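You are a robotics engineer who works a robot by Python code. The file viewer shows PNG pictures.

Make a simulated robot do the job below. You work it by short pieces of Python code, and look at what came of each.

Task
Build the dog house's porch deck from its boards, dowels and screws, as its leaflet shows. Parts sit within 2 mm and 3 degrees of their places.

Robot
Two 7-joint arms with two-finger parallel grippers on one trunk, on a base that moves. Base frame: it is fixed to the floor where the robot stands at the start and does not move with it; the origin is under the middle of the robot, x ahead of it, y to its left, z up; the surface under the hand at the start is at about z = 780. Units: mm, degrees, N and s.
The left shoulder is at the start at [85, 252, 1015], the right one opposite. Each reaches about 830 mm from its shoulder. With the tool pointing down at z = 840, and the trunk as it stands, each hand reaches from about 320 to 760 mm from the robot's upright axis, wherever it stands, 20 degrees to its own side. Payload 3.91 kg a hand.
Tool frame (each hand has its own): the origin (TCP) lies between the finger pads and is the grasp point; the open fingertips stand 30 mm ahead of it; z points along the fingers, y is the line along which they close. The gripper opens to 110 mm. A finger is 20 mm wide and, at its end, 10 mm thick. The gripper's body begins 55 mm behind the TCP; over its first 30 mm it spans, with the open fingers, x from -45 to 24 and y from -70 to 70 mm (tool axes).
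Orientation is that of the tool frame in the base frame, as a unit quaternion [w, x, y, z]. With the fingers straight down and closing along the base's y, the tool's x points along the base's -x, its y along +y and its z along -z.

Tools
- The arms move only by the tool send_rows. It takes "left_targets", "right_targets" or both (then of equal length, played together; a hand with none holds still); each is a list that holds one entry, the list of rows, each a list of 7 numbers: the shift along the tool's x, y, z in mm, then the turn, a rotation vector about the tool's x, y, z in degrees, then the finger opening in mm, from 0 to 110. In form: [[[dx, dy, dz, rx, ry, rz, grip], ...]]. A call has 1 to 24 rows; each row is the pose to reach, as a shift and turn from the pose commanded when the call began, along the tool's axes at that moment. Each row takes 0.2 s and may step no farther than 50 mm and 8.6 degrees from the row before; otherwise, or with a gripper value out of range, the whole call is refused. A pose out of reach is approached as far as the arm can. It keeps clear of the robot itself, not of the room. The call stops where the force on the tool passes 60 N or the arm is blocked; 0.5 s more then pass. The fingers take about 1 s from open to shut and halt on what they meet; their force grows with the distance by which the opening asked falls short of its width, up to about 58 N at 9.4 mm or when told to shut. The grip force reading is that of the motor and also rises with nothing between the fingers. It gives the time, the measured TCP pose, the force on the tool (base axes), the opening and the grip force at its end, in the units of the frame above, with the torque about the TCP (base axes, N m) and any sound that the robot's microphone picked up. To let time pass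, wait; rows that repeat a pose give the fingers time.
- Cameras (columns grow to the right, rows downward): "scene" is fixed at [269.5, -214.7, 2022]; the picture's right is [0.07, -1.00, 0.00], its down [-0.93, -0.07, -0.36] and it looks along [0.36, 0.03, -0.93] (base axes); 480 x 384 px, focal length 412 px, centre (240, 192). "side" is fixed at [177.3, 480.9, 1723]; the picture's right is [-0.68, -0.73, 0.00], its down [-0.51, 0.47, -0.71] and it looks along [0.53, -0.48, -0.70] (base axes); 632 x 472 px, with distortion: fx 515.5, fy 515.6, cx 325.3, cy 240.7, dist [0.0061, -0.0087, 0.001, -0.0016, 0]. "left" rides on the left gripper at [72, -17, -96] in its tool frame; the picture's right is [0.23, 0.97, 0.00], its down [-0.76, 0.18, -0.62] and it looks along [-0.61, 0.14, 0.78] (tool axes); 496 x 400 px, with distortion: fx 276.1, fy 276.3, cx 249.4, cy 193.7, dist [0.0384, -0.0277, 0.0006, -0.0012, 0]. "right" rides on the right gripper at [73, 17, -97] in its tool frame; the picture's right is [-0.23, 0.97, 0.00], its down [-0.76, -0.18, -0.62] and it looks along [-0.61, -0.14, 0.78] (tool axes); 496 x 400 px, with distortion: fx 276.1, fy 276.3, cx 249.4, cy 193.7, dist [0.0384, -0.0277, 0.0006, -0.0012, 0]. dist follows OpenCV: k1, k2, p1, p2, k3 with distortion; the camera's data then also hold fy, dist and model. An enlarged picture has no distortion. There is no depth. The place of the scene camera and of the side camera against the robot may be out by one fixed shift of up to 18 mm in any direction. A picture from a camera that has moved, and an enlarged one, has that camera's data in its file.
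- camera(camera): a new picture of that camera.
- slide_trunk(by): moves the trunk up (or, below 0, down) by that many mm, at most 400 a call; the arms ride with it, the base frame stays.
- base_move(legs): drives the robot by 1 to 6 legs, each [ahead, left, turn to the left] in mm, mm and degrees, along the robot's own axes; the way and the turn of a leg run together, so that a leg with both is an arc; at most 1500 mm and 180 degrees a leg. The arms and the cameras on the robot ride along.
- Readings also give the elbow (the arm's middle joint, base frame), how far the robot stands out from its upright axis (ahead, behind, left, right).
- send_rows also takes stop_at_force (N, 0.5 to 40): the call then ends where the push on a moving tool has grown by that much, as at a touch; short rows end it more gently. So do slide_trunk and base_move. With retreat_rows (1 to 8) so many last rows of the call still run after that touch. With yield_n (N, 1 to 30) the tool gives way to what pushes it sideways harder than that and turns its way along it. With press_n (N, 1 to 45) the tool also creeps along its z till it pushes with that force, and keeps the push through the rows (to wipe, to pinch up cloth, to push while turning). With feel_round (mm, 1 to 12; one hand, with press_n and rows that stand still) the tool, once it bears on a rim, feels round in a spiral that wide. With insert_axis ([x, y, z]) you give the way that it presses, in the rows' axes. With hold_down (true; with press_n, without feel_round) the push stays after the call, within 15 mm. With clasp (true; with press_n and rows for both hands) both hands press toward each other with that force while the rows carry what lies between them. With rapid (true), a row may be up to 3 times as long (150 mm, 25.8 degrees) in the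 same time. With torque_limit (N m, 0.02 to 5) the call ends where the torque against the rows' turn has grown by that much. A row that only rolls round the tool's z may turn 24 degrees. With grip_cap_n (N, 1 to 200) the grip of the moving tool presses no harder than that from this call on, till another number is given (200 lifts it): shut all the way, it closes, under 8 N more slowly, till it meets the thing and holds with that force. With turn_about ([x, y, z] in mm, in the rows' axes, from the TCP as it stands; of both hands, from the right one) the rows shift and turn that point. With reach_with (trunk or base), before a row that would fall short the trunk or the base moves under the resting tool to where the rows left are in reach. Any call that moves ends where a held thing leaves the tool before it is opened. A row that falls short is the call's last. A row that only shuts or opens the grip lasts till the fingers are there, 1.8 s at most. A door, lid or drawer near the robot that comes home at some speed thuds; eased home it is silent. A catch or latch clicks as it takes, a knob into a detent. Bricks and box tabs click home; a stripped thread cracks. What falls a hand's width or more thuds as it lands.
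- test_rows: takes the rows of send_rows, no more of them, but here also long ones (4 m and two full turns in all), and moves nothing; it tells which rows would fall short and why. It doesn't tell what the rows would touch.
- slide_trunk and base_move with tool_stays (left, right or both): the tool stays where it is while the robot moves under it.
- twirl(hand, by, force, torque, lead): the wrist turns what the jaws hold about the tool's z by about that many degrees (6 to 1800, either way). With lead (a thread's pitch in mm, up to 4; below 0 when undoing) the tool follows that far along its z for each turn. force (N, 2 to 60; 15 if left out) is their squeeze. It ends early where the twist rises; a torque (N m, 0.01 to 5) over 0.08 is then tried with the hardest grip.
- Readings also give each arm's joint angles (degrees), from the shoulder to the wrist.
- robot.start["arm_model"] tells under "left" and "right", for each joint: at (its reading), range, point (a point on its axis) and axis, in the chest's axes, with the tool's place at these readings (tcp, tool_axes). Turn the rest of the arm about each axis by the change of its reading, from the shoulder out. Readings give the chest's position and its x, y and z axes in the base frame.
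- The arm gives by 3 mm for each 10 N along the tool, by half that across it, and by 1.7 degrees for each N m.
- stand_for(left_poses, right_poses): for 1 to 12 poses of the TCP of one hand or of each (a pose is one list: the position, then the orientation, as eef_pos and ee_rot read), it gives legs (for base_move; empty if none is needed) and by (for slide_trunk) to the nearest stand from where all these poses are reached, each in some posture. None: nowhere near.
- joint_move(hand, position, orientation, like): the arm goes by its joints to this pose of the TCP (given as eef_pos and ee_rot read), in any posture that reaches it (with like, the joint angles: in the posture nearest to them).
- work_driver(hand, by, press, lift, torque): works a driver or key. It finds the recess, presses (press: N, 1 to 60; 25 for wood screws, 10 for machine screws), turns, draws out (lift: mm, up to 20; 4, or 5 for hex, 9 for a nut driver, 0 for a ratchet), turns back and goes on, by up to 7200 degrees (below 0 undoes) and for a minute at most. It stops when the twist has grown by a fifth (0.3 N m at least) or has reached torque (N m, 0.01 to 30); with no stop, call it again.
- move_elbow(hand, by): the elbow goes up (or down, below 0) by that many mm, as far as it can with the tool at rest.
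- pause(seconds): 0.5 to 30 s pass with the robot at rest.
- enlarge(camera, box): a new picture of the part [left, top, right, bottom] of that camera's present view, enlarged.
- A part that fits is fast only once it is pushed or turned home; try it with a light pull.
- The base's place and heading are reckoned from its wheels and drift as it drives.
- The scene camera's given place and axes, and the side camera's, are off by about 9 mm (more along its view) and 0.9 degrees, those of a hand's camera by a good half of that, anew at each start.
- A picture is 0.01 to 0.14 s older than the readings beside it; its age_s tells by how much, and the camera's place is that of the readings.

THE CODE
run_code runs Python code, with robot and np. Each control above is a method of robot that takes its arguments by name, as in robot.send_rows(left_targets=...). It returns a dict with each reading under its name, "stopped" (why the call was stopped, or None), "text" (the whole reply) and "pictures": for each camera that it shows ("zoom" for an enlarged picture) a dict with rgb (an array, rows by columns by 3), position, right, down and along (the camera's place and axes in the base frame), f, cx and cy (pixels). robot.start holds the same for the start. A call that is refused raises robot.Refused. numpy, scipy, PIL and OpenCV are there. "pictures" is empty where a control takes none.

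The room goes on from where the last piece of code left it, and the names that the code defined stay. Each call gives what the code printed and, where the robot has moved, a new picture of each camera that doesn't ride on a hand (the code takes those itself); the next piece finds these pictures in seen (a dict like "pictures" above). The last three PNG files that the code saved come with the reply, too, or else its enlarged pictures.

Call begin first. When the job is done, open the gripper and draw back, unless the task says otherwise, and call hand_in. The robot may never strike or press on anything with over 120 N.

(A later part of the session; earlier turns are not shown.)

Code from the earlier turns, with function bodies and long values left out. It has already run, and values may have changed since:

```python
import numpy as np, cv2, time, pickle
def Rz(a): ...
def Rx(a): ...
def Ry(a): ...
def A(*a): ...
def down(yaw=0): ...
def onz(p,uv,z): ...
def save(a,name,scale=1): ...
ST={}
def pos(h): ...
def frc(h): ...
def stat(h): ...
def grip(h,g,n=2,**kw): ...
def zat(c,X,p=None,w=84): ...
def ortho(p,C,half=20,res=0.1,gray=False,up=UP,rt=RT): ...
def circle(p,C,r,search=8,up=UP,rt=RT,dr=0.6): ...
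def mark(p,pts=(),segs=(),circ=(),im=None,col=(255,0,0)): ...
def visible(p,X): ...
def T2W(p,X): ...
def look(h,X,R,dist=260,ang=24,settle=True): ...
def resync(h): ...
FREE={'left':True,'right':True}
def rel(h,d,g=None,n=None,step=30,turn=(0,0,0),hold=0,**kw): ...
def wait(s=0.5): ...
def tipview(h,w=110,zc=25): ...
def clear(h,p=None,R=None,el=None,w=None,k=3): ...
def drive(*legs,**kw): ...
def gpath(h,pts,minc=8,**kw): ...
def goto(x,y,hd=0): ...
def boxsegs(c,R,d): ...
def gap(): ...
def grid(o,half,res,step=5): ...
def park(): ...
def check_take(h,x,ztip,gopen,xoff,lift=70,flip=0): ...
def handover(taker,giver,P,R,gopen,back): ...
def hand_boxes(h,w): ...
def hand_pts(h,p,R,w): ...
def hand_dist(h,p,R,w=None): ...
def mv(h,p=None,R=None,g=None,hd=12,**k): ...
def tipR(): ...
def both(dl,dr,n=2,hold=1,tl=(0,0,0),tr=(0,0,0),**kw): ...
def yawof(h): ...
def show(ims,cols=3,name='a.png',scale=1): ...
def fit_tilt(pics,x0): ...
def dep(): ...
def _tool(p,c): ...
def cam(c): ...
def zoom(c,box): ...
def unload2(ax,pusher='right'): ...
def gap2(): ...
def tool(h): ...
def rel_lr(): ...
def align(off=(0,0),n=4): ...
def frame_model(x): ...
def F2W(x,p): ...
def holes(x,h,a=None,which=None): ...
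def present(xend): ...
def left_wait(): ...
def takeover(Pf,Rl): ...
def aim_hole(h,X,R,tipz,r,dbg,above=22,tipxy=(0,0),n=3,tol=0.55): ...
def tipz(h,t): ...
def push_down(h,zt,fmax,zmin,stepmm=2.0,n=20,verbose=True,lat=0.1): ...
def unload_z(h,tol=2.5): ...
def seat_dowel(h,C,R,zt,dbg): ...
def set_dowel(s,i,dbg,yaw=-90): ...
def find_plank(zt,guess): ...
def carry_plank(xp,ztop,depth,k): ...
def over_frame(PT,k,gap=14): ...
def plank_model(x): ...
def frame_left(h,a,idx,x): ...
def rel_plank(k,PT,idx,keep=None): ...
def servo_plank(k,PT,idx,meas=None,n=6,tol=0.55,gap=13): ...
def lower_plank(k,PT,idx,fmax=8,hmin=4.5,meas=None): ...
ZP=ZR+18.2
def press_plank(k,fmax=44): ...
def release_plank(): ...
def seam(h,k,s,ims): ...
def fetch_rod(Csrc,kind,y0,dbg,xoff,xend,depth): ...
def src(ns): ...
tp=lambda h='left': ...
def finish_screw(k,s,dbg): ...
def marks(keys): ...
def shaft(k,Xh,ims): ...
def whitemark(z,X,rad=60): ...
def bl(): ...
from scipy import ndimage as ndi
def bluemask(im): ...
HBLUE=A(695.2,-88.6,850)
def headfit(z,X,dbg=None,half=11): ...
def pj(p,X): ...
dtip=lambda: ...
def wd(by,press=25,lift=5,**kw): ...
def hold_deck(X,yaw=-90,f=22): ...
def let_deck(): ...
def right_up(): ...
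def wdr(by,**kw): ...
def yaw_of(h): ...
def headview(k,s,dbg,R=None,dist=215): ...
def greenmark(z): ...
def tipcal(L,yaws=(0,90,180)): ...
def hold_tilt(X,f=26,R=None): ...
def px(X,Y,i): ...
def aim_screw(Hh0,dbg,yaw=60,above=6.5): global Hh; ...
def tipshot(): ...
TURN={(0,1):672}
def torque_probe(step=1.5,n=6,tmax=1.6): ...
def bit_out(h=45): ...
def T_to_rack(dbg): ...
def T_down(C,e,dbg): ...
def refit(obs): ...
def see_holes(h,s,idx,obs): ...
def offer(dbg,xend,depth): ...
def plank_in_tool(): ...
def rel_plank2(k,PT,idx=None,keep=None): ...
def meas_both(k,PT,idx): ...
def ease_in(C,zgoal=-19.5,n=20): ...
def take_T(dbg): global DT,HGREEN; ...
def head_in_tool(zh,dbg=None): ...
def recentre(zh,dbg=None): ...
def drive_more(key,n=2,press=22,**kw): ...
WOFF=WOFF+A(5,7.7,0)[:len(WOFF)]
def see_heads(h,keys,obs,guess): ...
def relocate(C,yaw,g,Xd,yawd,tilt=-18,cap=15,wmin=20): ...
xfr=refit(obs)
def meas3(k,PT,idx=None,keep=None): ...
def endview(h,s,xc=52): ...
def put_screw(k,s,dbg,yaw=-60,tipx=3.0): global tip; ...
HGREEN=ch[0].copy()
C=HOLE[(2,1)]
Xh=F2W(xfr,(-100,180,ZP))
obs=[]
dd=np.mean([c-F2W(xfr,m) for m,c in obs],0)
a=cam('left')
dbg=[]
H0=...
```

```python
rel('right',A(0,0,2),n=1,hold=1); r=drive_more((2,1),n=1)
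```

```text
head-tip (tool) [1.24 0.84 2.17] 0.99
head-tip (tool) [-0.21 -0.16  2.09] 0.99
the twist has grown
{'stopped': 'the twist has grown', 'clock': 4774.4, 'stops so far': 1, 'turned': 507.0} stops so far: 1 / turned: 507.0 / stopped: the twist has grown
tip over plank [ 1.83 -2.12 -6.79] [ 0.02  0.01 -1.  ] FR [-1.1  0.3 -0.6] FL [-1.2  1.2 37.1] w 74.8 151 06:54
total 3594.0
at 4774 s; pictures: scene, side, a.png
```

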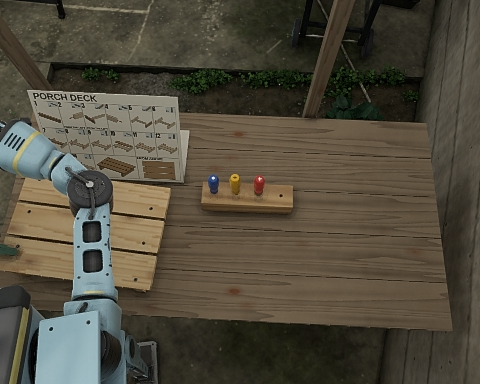

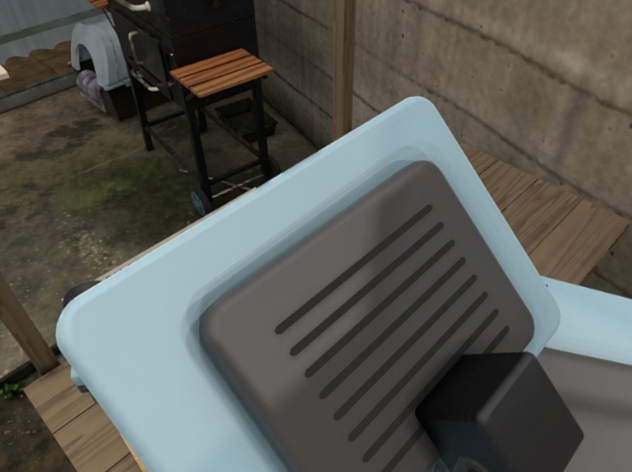

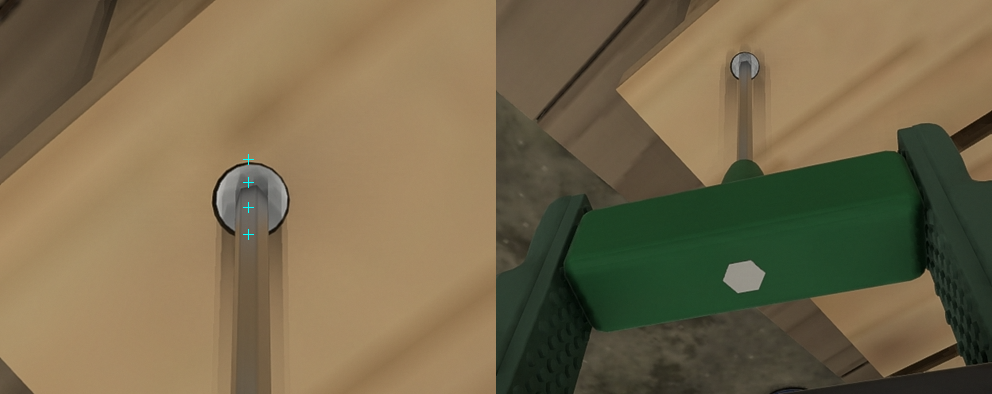

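```python
right_up(); torque_probe(n=10,tmax=1.2); bit_out(); let_deck()
mv('left',A(410,660,1060),down(-60),g=100); mv('right',A(560,380,1080),down(70)); mv('right',A(510,250,1085),down(70))
drive([0,0,-ST['robot x, y, heading'][2]]); resync('left'); resync('right')
goto(110,190,0); resync('left'); resync('right'); stat('left'); stat('right')
dbg=[]
mv('right',A(530,-100,1070),down(60)); mv('right',A(590,-285,1045),down(95)); mv('right',A(HGREEN[0]-5,HGREEN[1]-3,1045),down(95),step=20); wait()
z=zat('right',HGREEN,None,110); ch=circle(z,HGREEN,5.5,14); print(ch); show([mark(z,circ=[(ch[0],ch[1])])])
```

```text
[(1.3, 0.0), (2.9, 0.0), (3.7, 0.4), (4.0, 1.0), (4.4, 1.57)] [-0.3 -1.8  4.2]
base [110.0, 287.9, 1.3] stopped None stops so far: 1
base [108.6, 194.9, -0.2] stopped None stops so far: 1
left p [ 510.8  452.1 1060.9] z [-0.003, -0.0, -1.0] y [0.98, 0.201, -0.003] F [1.  0.3 0.9] T [-0.03, 0.01, 0.01] w 100.1 g 0.1 q [110.1, 59.1, -79.3, 122.8, 95.9, -98.9, -13.9] elb [354.1, 713.3, 1197.0]
right p [ 480.7   30.1 1086. ] z [-0.001, -0.003, -1.0] y [-0.787, 0.616, -0.001] F [-1.1 -0.3 -0.7] T [-0.02, -0.01, 0.02] w 74.8 g 57.9 q [111.8, 41.9, -76.0, 124.8, 99.7, -101.7, 31.7] elb [419.0, -264.5, 1209.9]
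(array([ 718.1 , -281.09,  850.  ]), np.float64(5.479138449044477), 0.037367438603638996, np.float64(0.9722222222222222))
at 4806 s; pictures: scene, side, a.png
```

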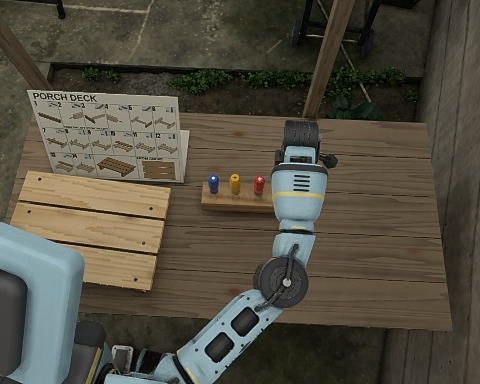

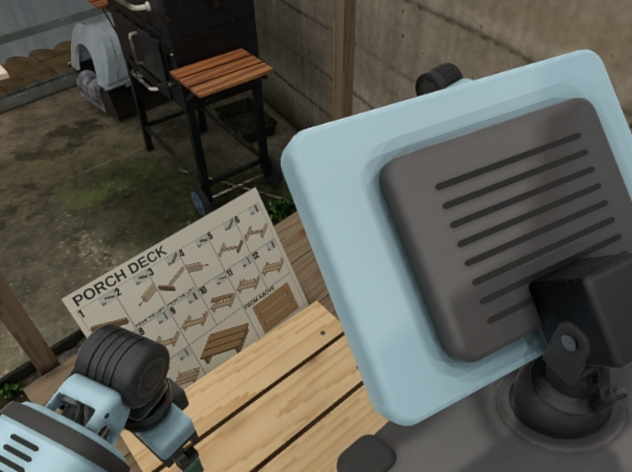

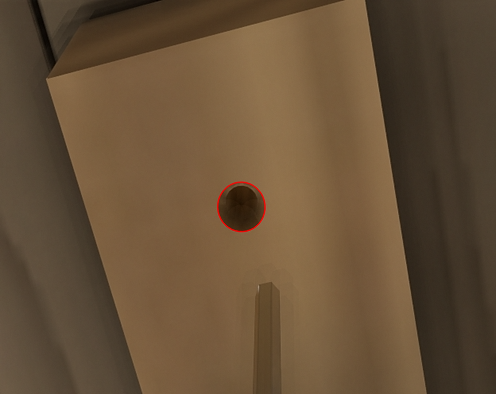

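```python
WOFF=WOFF+(ch[0]-A(715.4,-284.3,850)); HGREEN=ch[0].copy(); DT=A(-1.0,0.3,129); R=down(95); dbg=[]
mv('right',HGREEN-R@DT+A(0,0,32),R,step=12)
for i in range(4):
    wait(); z=zat('right',HGREEN,None,84); Cg,rr,rms,sh=circle(z,HGREEN,5.5,8); assert sh>0.6
    e=Cg-T2W(z,DT); e[2]=0
    if np.linalg.norm(e)<0.8 or i==3: break
    rel('right',e*0.8,n=1,hold=1)
print(Cg,e); dbg.append(mark(z,circ=[(Cg,rr)]))
T_down(Cg,e,dbg); show(dbg)
```

```text
[ 718.96 -282.    850.  ] [-0.57 -0.34  0.  ]
True [ 716.1 -281.4  970.7] [0.8 0.6 0. ] [(39, 'red', 'hand'), (42, 'T', 'hand'), (92, 'yellow', 'hand')]
Traceback (most recent call last):
  File "code243", line 9, in <module>
    T_down(Cg,e,dbg); show(dbg)
    ~~~~~~^^^^^^^^^^
  File "code171", line 18, in T_down
    assert r['stopped'] and pos('right')[2]<918
           ^^^^^^^^^^^^^^^^^^^^^^^^^^^^^^^^^^^^
AssertionError
at 4811 s; pictures: scene, side, 4908_zoom.png, 4912_zoom.png
```

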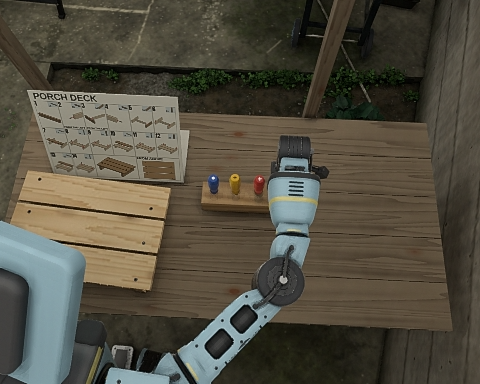

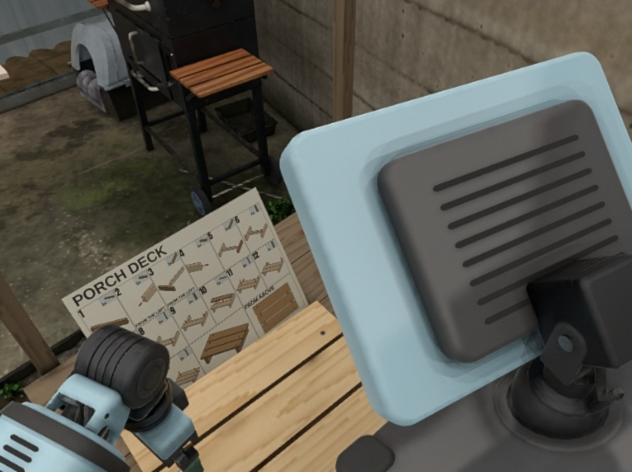

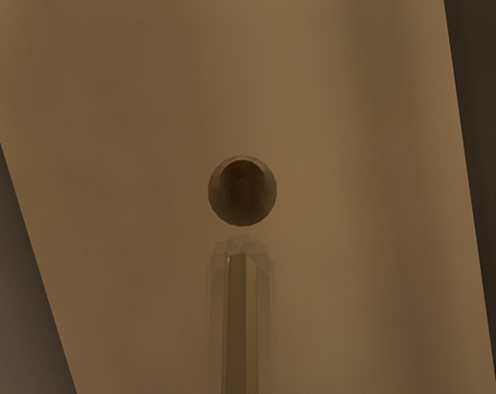

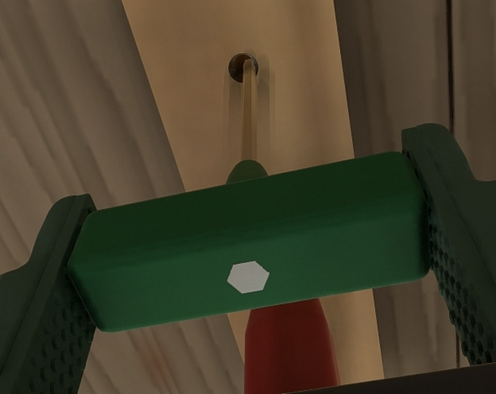

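```python
rel('right',A(2.3,-0.9,0.5),n=2,hold=1); wait(); dbg=[tipview('right',84,125)]; print(dtip()-Cg)
for i in range(4):
    dz=912-pos('right')[2]; r=rel('right',A(0,0,max(dz,-40)),n=22,stop_at_force=3); print(bool(r['stopped']),pos('right'),frc('right'))
    if r['stopped'] and pos('right')[2]<918: break
    if r['stopped']:
        d=Cg-dtip(); rel('right',A(d[0],d[1],0)*0.6,n=1,hold=1)
    if pos('right')[2]<913: break
dbg.append(tipview('right',220,30)); show(dbg); print(clear('right'))
```

```text
[-0.62  1.82 -9.3 ]
False [ 719.  -283.1  931.8] [-0.7  0.  -0.4]
True [ 721.  -282.1  913.1] [ 0.  -0.3 -0.1]
[(-1, 'T', 'hand'), (7, 'red', 'hand'), (51, 'rack', 'hand')]
at 4823 s; pictures: scene, side, a.png
```

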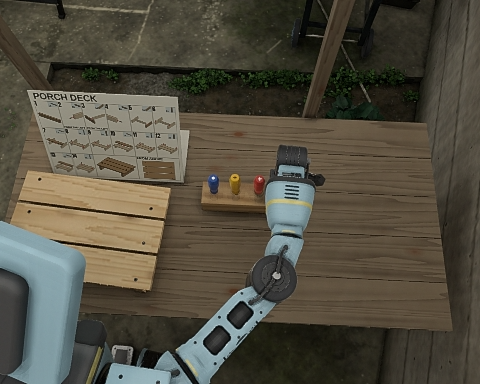

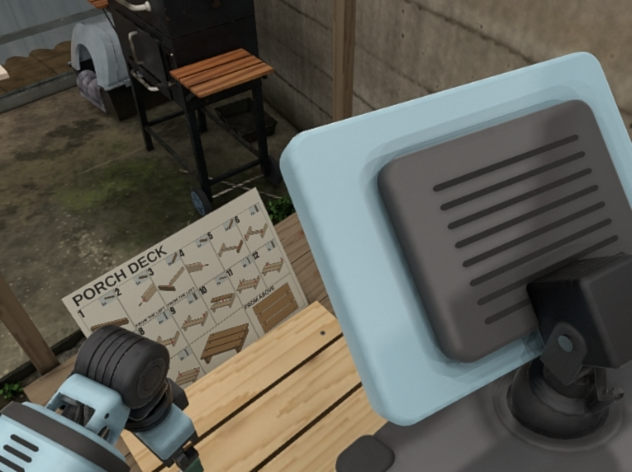

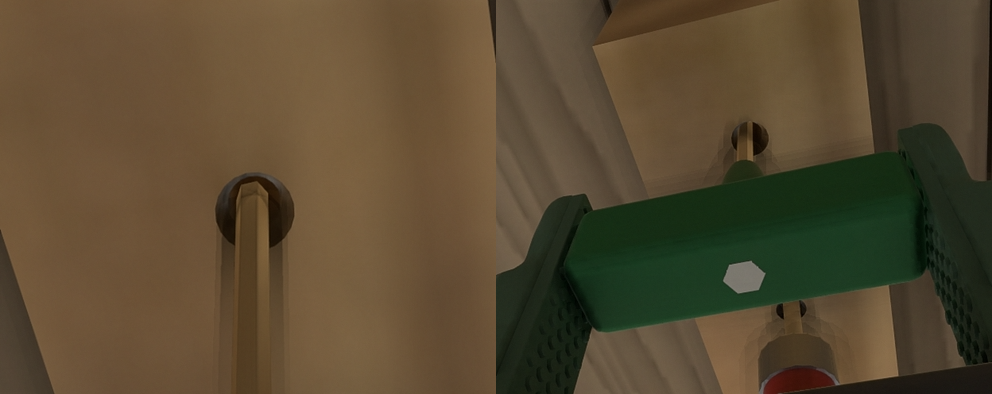

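```python
grip('right',84,1); grip('right',100,2); FREE['right']=True; rel('right',A(0,0,30),step=8); rel('right',A(0,0,90),step=25); wait()
ims=[zat('right',A(Cg[0],Cg[1],916),None,200)]
gpath('right',[(A(680,-270,1075),down(80)),(A(640,-120,1075),down(0)),(A(700,-60,1060),down(-85))],g=60); wait()
Tb=A(HBLUE[0]+7,HBLUE[1]+10,975.5)
def blue_state(ims):
    wait(); z=zat('right',Tb,None,110); u=whitemark(z,Tb); c=onz(z,u,975.5); o=ortho(z,c,22,0.1)
    g=o.astype(float); m=(g[...,0]>0.75*g[...,2]); lab,n=ndi.label(m); m=lab==lab[220,220]; yy,xx=np.nonzero(m)
    w=(-(yy-yy.mean()))+1j*(-(xx-xx.mean())); a=np.degrees(np.angle((w**6).sum()))/6; ims.append(grid(np.clip(o*1.6,0,255),22,0.1,5)); print(c,'corner dir',a); return c,a
cb,ab=blue_state(ims); show(ims)
```

```text
at [ 701.5  -58.7 1061.3] elb [446.5, -217.9, 1180.8] [(71, 'blue', 'hand'), (101, 'yellow', 'hand'), (152, 'red', 'hand')]
[695.63 -85.49 975.5 ] corner dir 19.19657216417296
at 4835 s; pictures: scene, side, a.png
```

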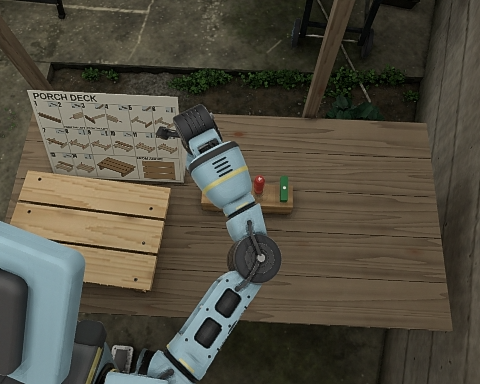

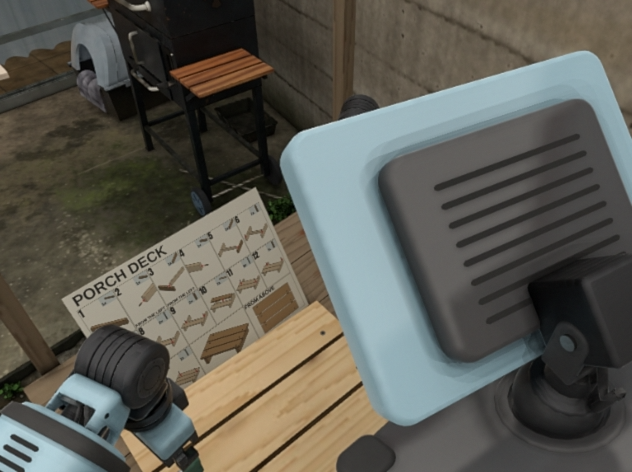

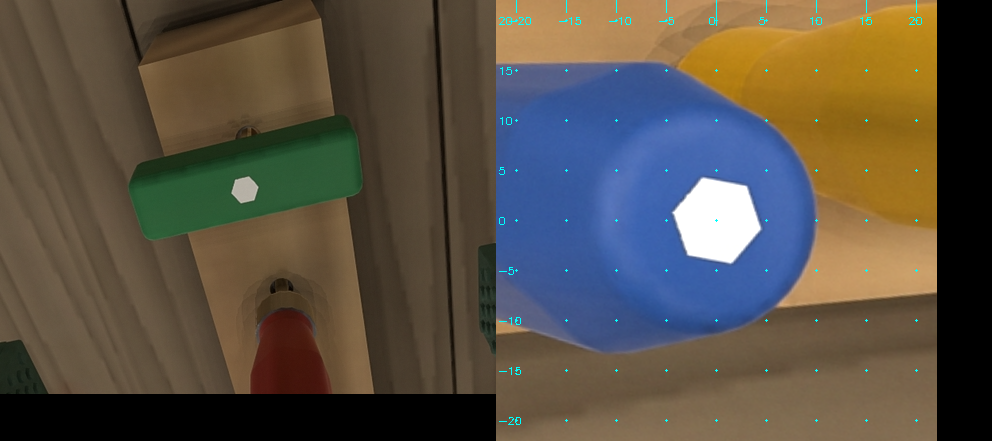

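```python
gpath('right',[(A(600,-20,1060),down(0)),(A(540,40,1040),down(90))],g=110)
obs=[]; ims=[]
mv('left',A(540,480,1040),down(-90),g=110)
for k in range(3):
    for h,s in(('left',1),('right',-1)):
        X=F2W(xfr,(-104+104*k+24*s,176*s,ZP)); look(h,X,Rx(-15*s)@down(-90*s),250,ang=20); see_heads(h,[(k,s)],obs,xfr)
        z=zat(h,obs[-1][1],None,84); ims.append(np.clip(ortho(z,obs[-1][1],9,0.06)*1.3,0,255))
xfr=refit(obs); print([np.round((c-F2W(xfr,m))[:2],1) for m,c in obs])
show(ims,6)
```

```text
at [ 540.5   39.9 1040.3] elb [430.1, -243.5, 1170.7] [(138, 'blue', 'hand'), (194, 'yellow', 'hand'), (200, 'rack', 'hand')]
left (0, 1) [0.9  1.05] 5.01
right (0, -1) [1.1  1.25] 5.02
left (1, 1) [1.2 2.9] 5.02
right (1, -1) [1.6 0.2] 5.03
left (2, 1) [0.95 2.25] 5.0
right (2, -1) [ 2.  -2.6] 4.99
frame [536.52 270.17   0.66] rms 1.273641170258717
[array([-0.3,  0.3]), array([-0.3,  0.5]), array([0., 2.]), array([ 0.2, -0.6]), array([-0.2,  1.3]), array([ 0.6, -3.5])]
at 4857 s; pictures: scene, side, a.png
```

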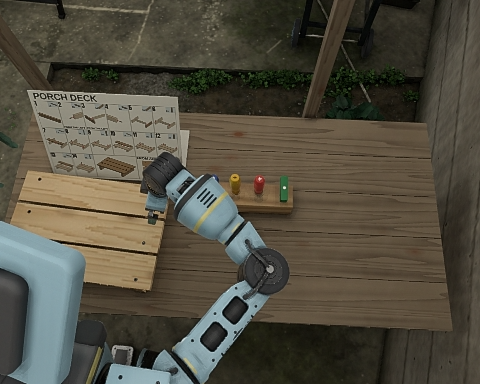

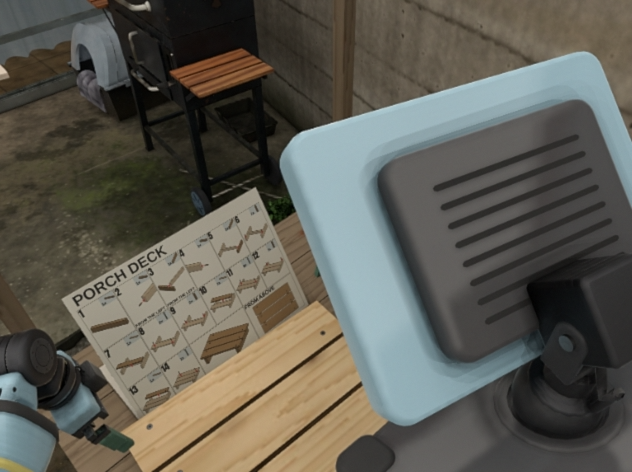

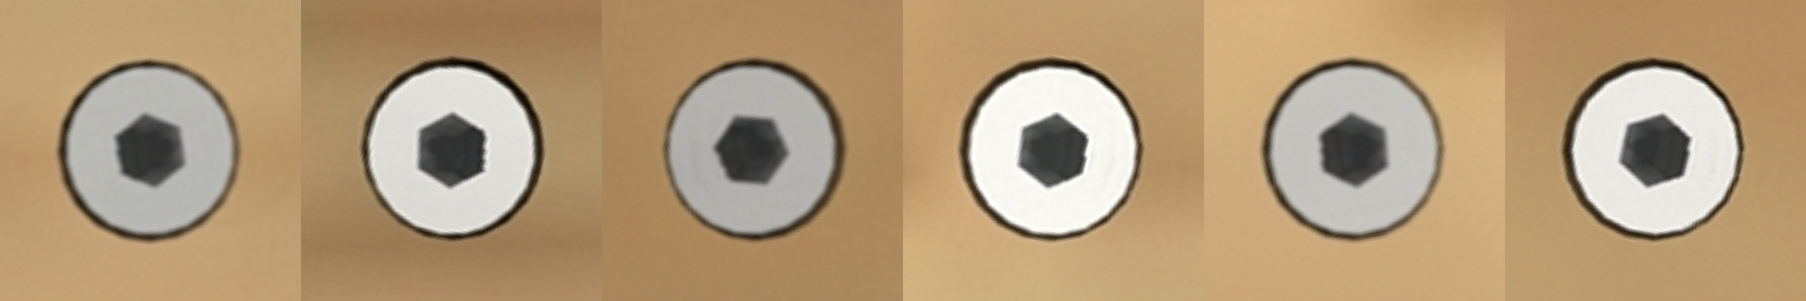

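```python
ims=[]; ends=[]
for h,s in(('right',-1),('left',1)):
    look(h,F2W(xfr,(0,200*s,ZP)),down(-90*s)@Ry(8),330,ang=20); wait(); a=cam(h); ob=[]
    see_heads(h,[(0,s),(1,s),(2,s)],ob,xfr)
    d=np.array([c-F2W(xfr,m) for m,c in ob]); print(h,'relative',np.round(d-d.mean(0),2)[:,:2].tolist())
    z=zat(h,F2W(xfr,(0,190*s,ZP)),a,330); R0=Rz(xfr[2])
    o=ortho(z,F2W(xfr,(0,190*s,ZP)),170,0.2,up=R0@A(0,s,0),rt=R0@A(s,0,0)); ims.append(grid(np.clip(o*1.3,0,255),170,0.2,10)[600:1050])
show(ims,1)
```

```text
right (0, -1) [-1.3 -0.5] 4.95
right (1, -1) [-0.85 -0.85] 5.02
right (2, -1) [-0.5 -1. ] 5.03
right relative [[-0.42, 0.28], [0.03, -0.07], [0.38, -0.22]]
left (0, 1) [-0.65  2.55] 5.01
left (1, 1) [-1.05  2.55] 5.06
left (2, 1) [-1.45  2.1 ] 5.03
left relative [[0.4, 0.15], [0.0, 0.15], [-0.4, -0.3]]
at 4863 s; pictures: scene, side, a.png
```

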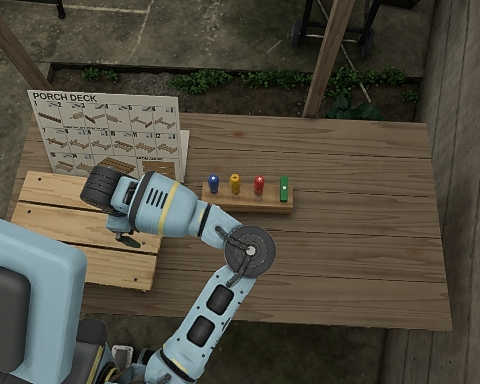

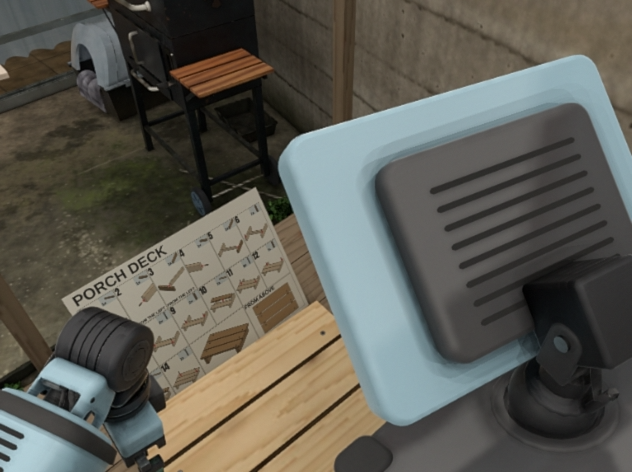

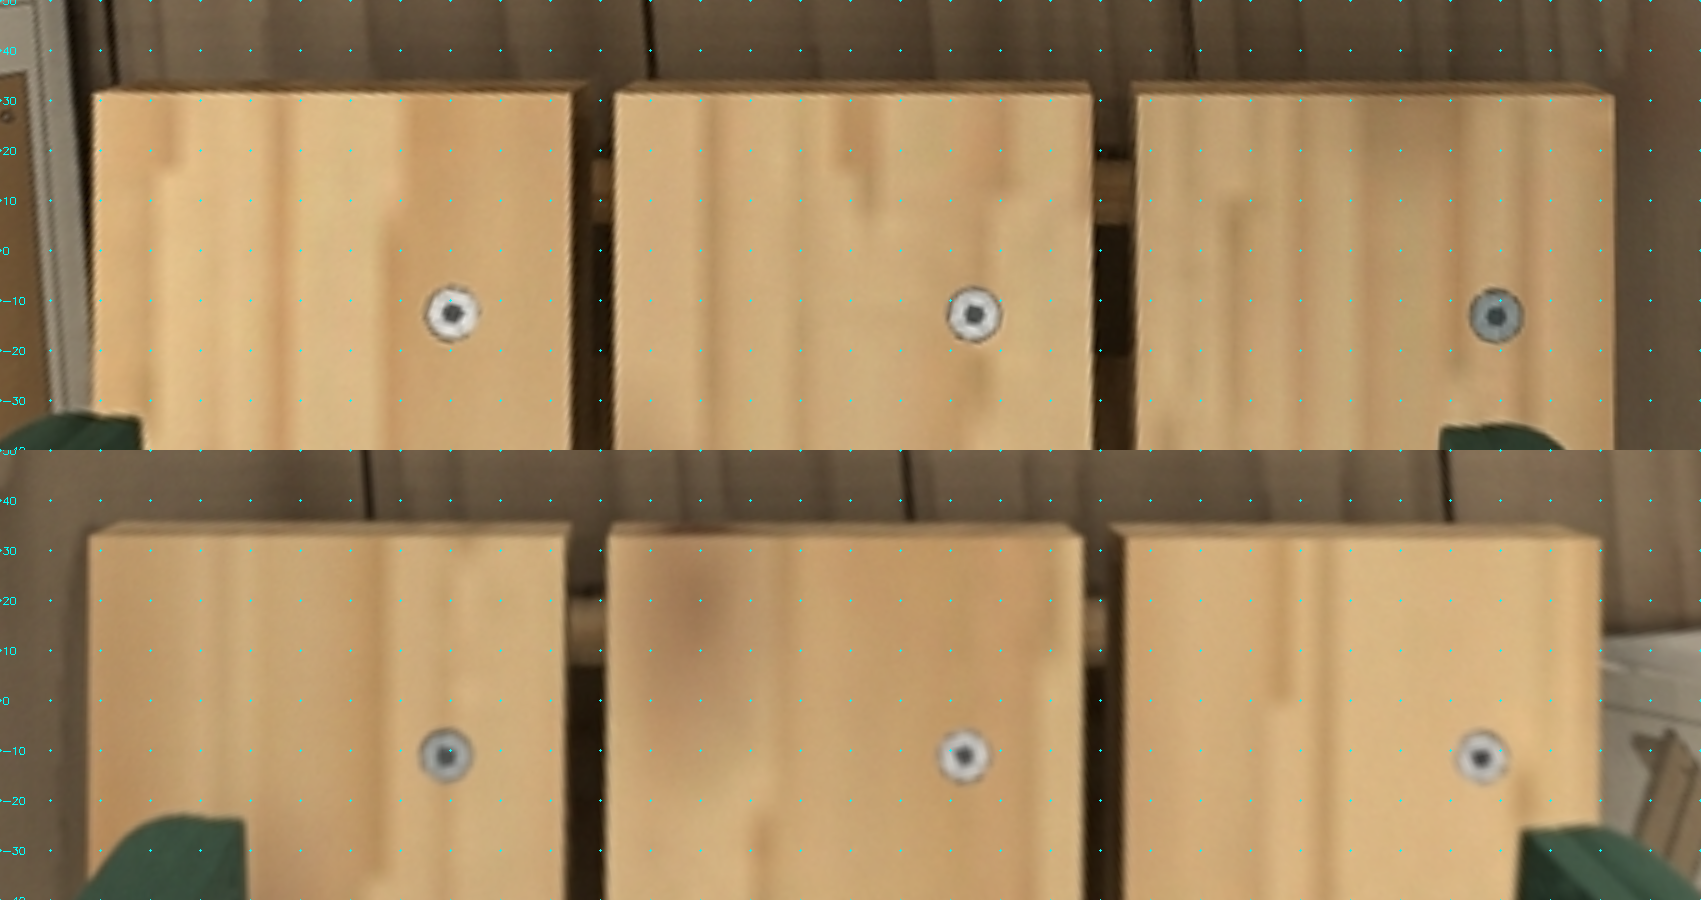

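```python
def endview2(h,s):
    X=F2W(xfr,(0,220*s,ZP-9)); R0=Rz(xfr[2]); look(h,X,R0@Rx(-50*s)@down(-90*s),300,ang=20); print(clear(h),pos(h)); a=cam(h); z=zat(h,X,a,330)
    o=ortho(z,X,170,0.2,up=A(0,0,1.),rt=R0@A(-s,0,0)); return grid(np.clip(o*1.3,0,255),170,0.2,10)[720:1200]
mv('left',A(540,560,1040),Rx(-20)@down(-90)); o1=endview2('left',1); mv('left',A(520,560,1050),Rx(-20)@down(-90))
gpath('right',[(A(520,-60,1020),Rx(25)@down(90)),(A(520,-110,960),Rx(50)@down(90))]); o2=endview2('right',-1)
gpath('right',[(A(500,-120,1030),Rx(20)@down(90))])
show([o1,o2],1)
```

```text
[(271, 'leaflet', 'hand'), (694, 'rack', 'hand'), (706, 'blue', 'hand')] [523.5 651.  957.1]
at [ 521.5 -111.   961. ] elb [242.7, -379.2, 1148.6] [(92, 'blue', 'hand'), (97, 'yellow', 'hand'), (109, 'red', 'hand')]
[(83, 'blue', 'hand'), (88, 'yellow', 'hand'), (98, 'red', 'hand')] [ 530.2 -108.2  955.2]
at [ 500.4 -119.7 1027.8] elb [260.2, -377.0, 1178.5] [(128, 'blue', 'hand'), (128, 'yellow', 'hand'), (153, 'red', 'hand')]
at 4874 s; pictures: scene, side, a.png
```

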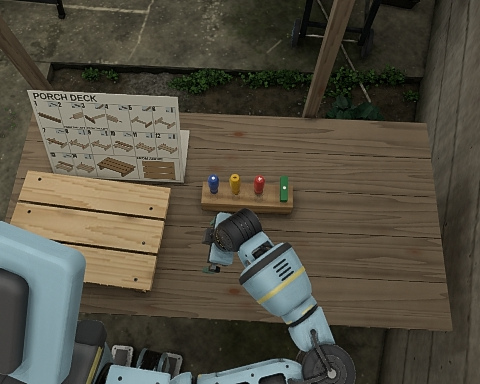

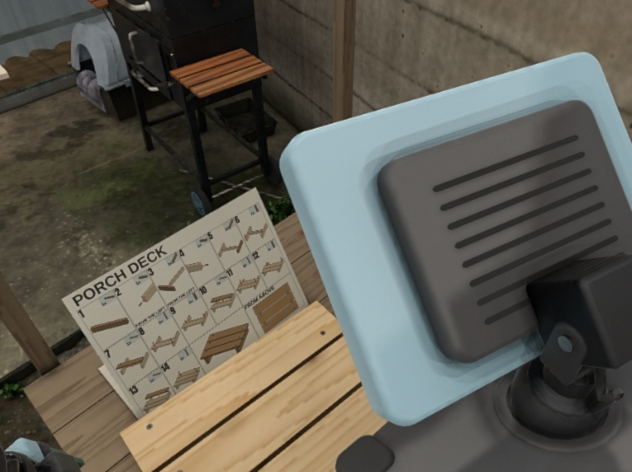

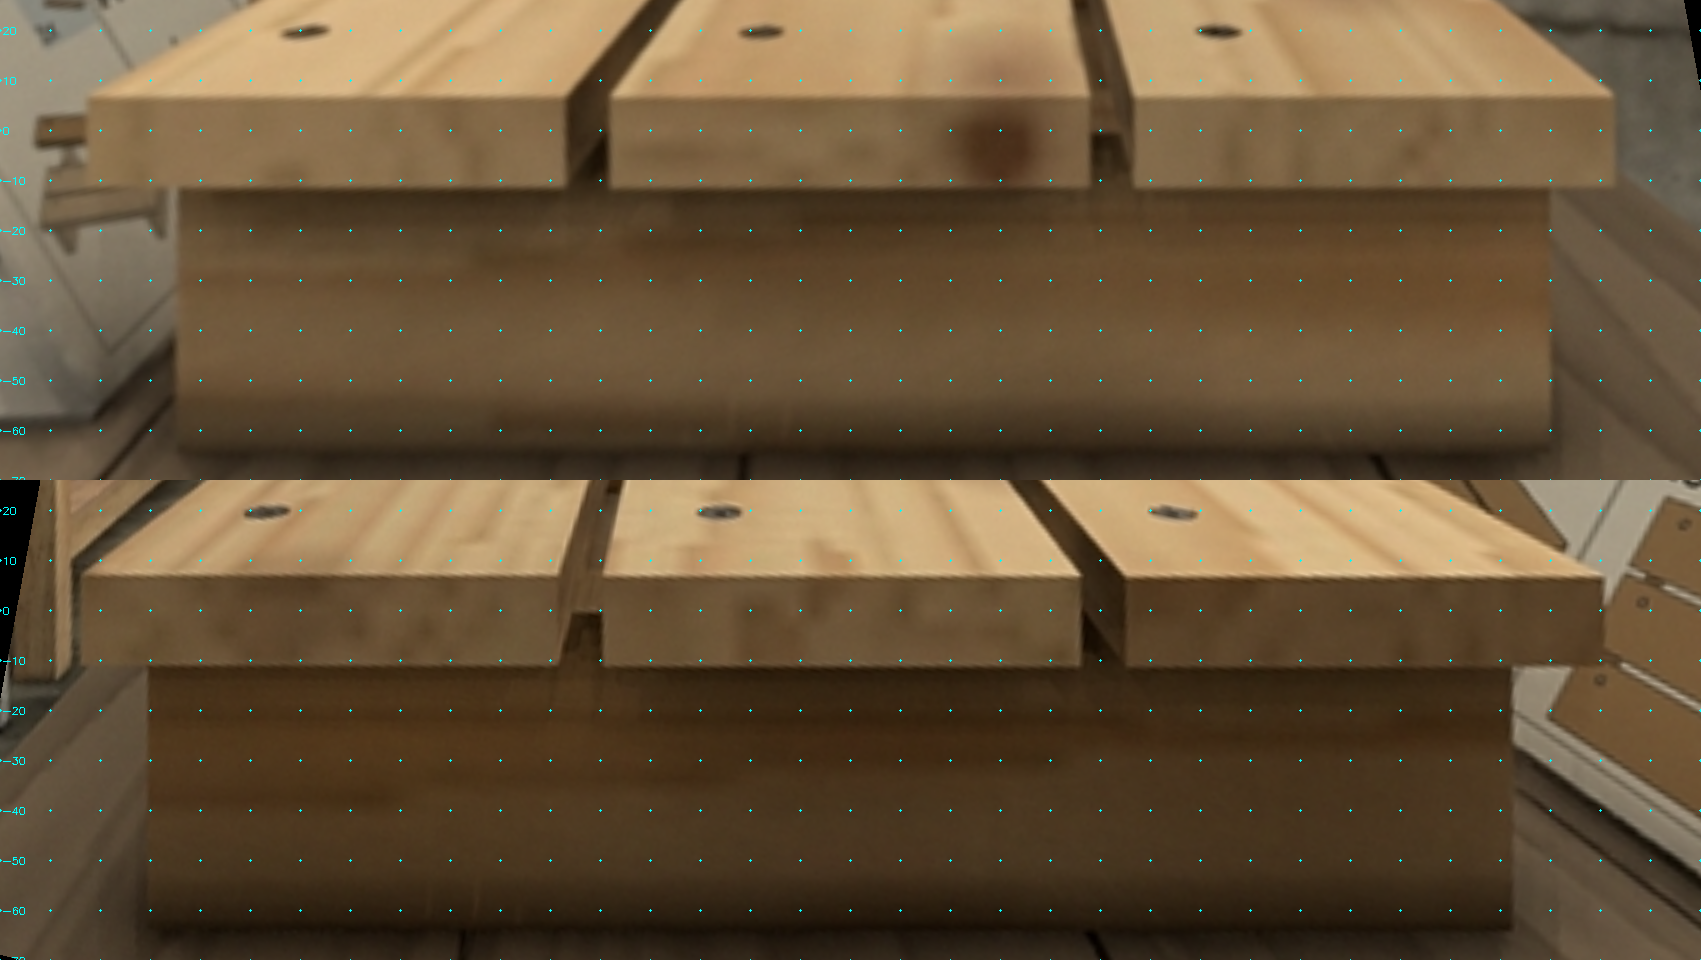

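```python
mv('right',A(480,-190,1060),down(10),g=100); mv('left',A(480,560,1060),down(-30),g=100)
drive([-200,-120,0]); resync('left'); resync('right'); wait(2); stat('left'); stat('right')
s=robot.enlarge(camera='scene',box=[0,70,320,326])['pictures']['zoom']; save(s['rgb'],'b.png',2)
```

```text
base [-94.7, 74.8, -0.1] stopped None stops so far: 1
left p [ 279.2  444.8 1061. ] z [0.001, -0.002, -1.0] y [0.504, 0.864, -0.001] F [-0.4 -0.4  0.3] T [0.01, 0.0, -0.01] w 99.8 g 0.2 q [109.0, 78.7, -77.0, 125.2, 96.3, -99.3, 17.1] elb [48.6, 646.0, 1194.8]
right p [ 279.9 -305.5 1061.3] z [0.002, 0.002, -1.0] y [-0.177, 0.984, 0.002] F [ 0.  -0.3  0.3] T [-0.02, 0.01, -0.02] w 99.9 g 0.1 q [108.3, 78.9, -76.2, 123.8, 96.2, -99.5, 35.0] elb [43.7, -498.7, 1195.6]
at 4884 s; pictures: scene, side, b.png
```

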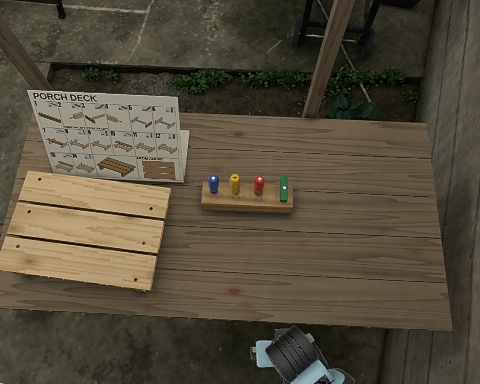

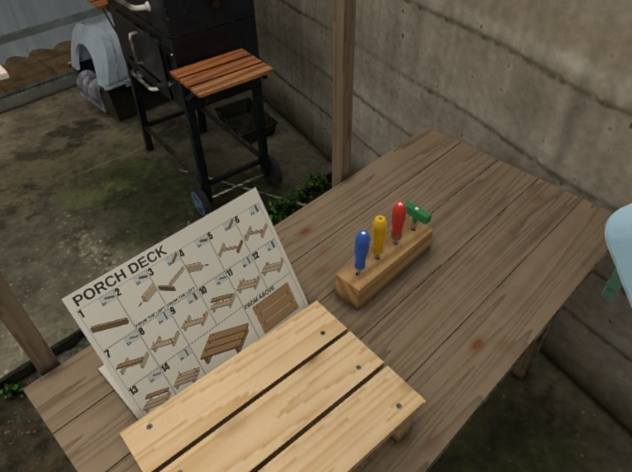

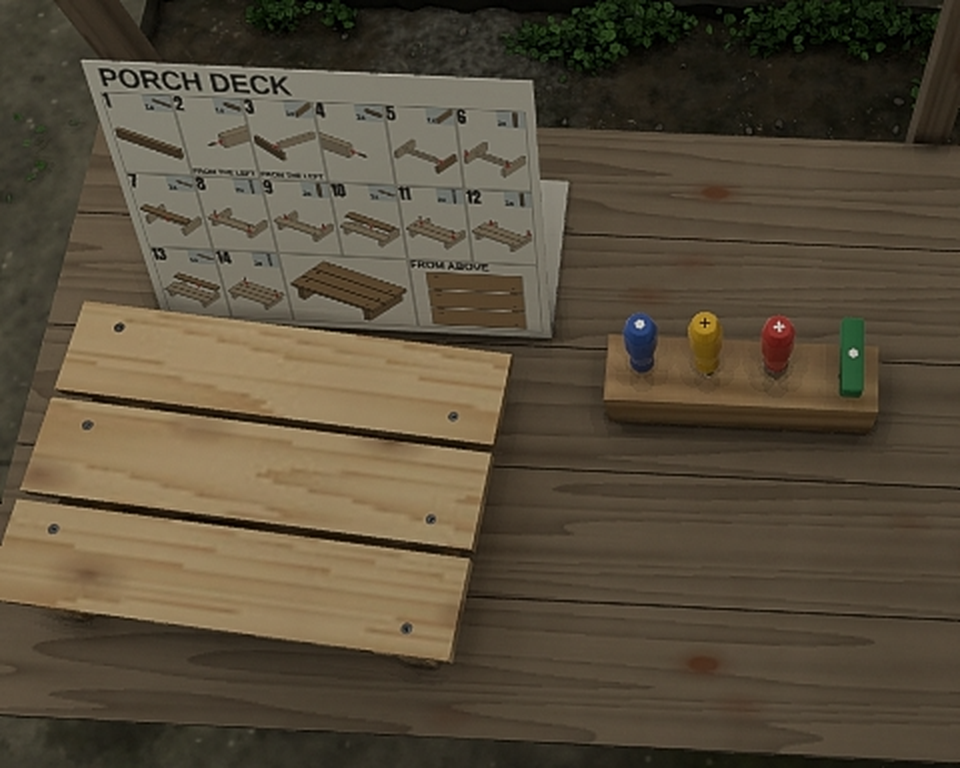

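Request:
hand_in()

```text
Handed in.
```

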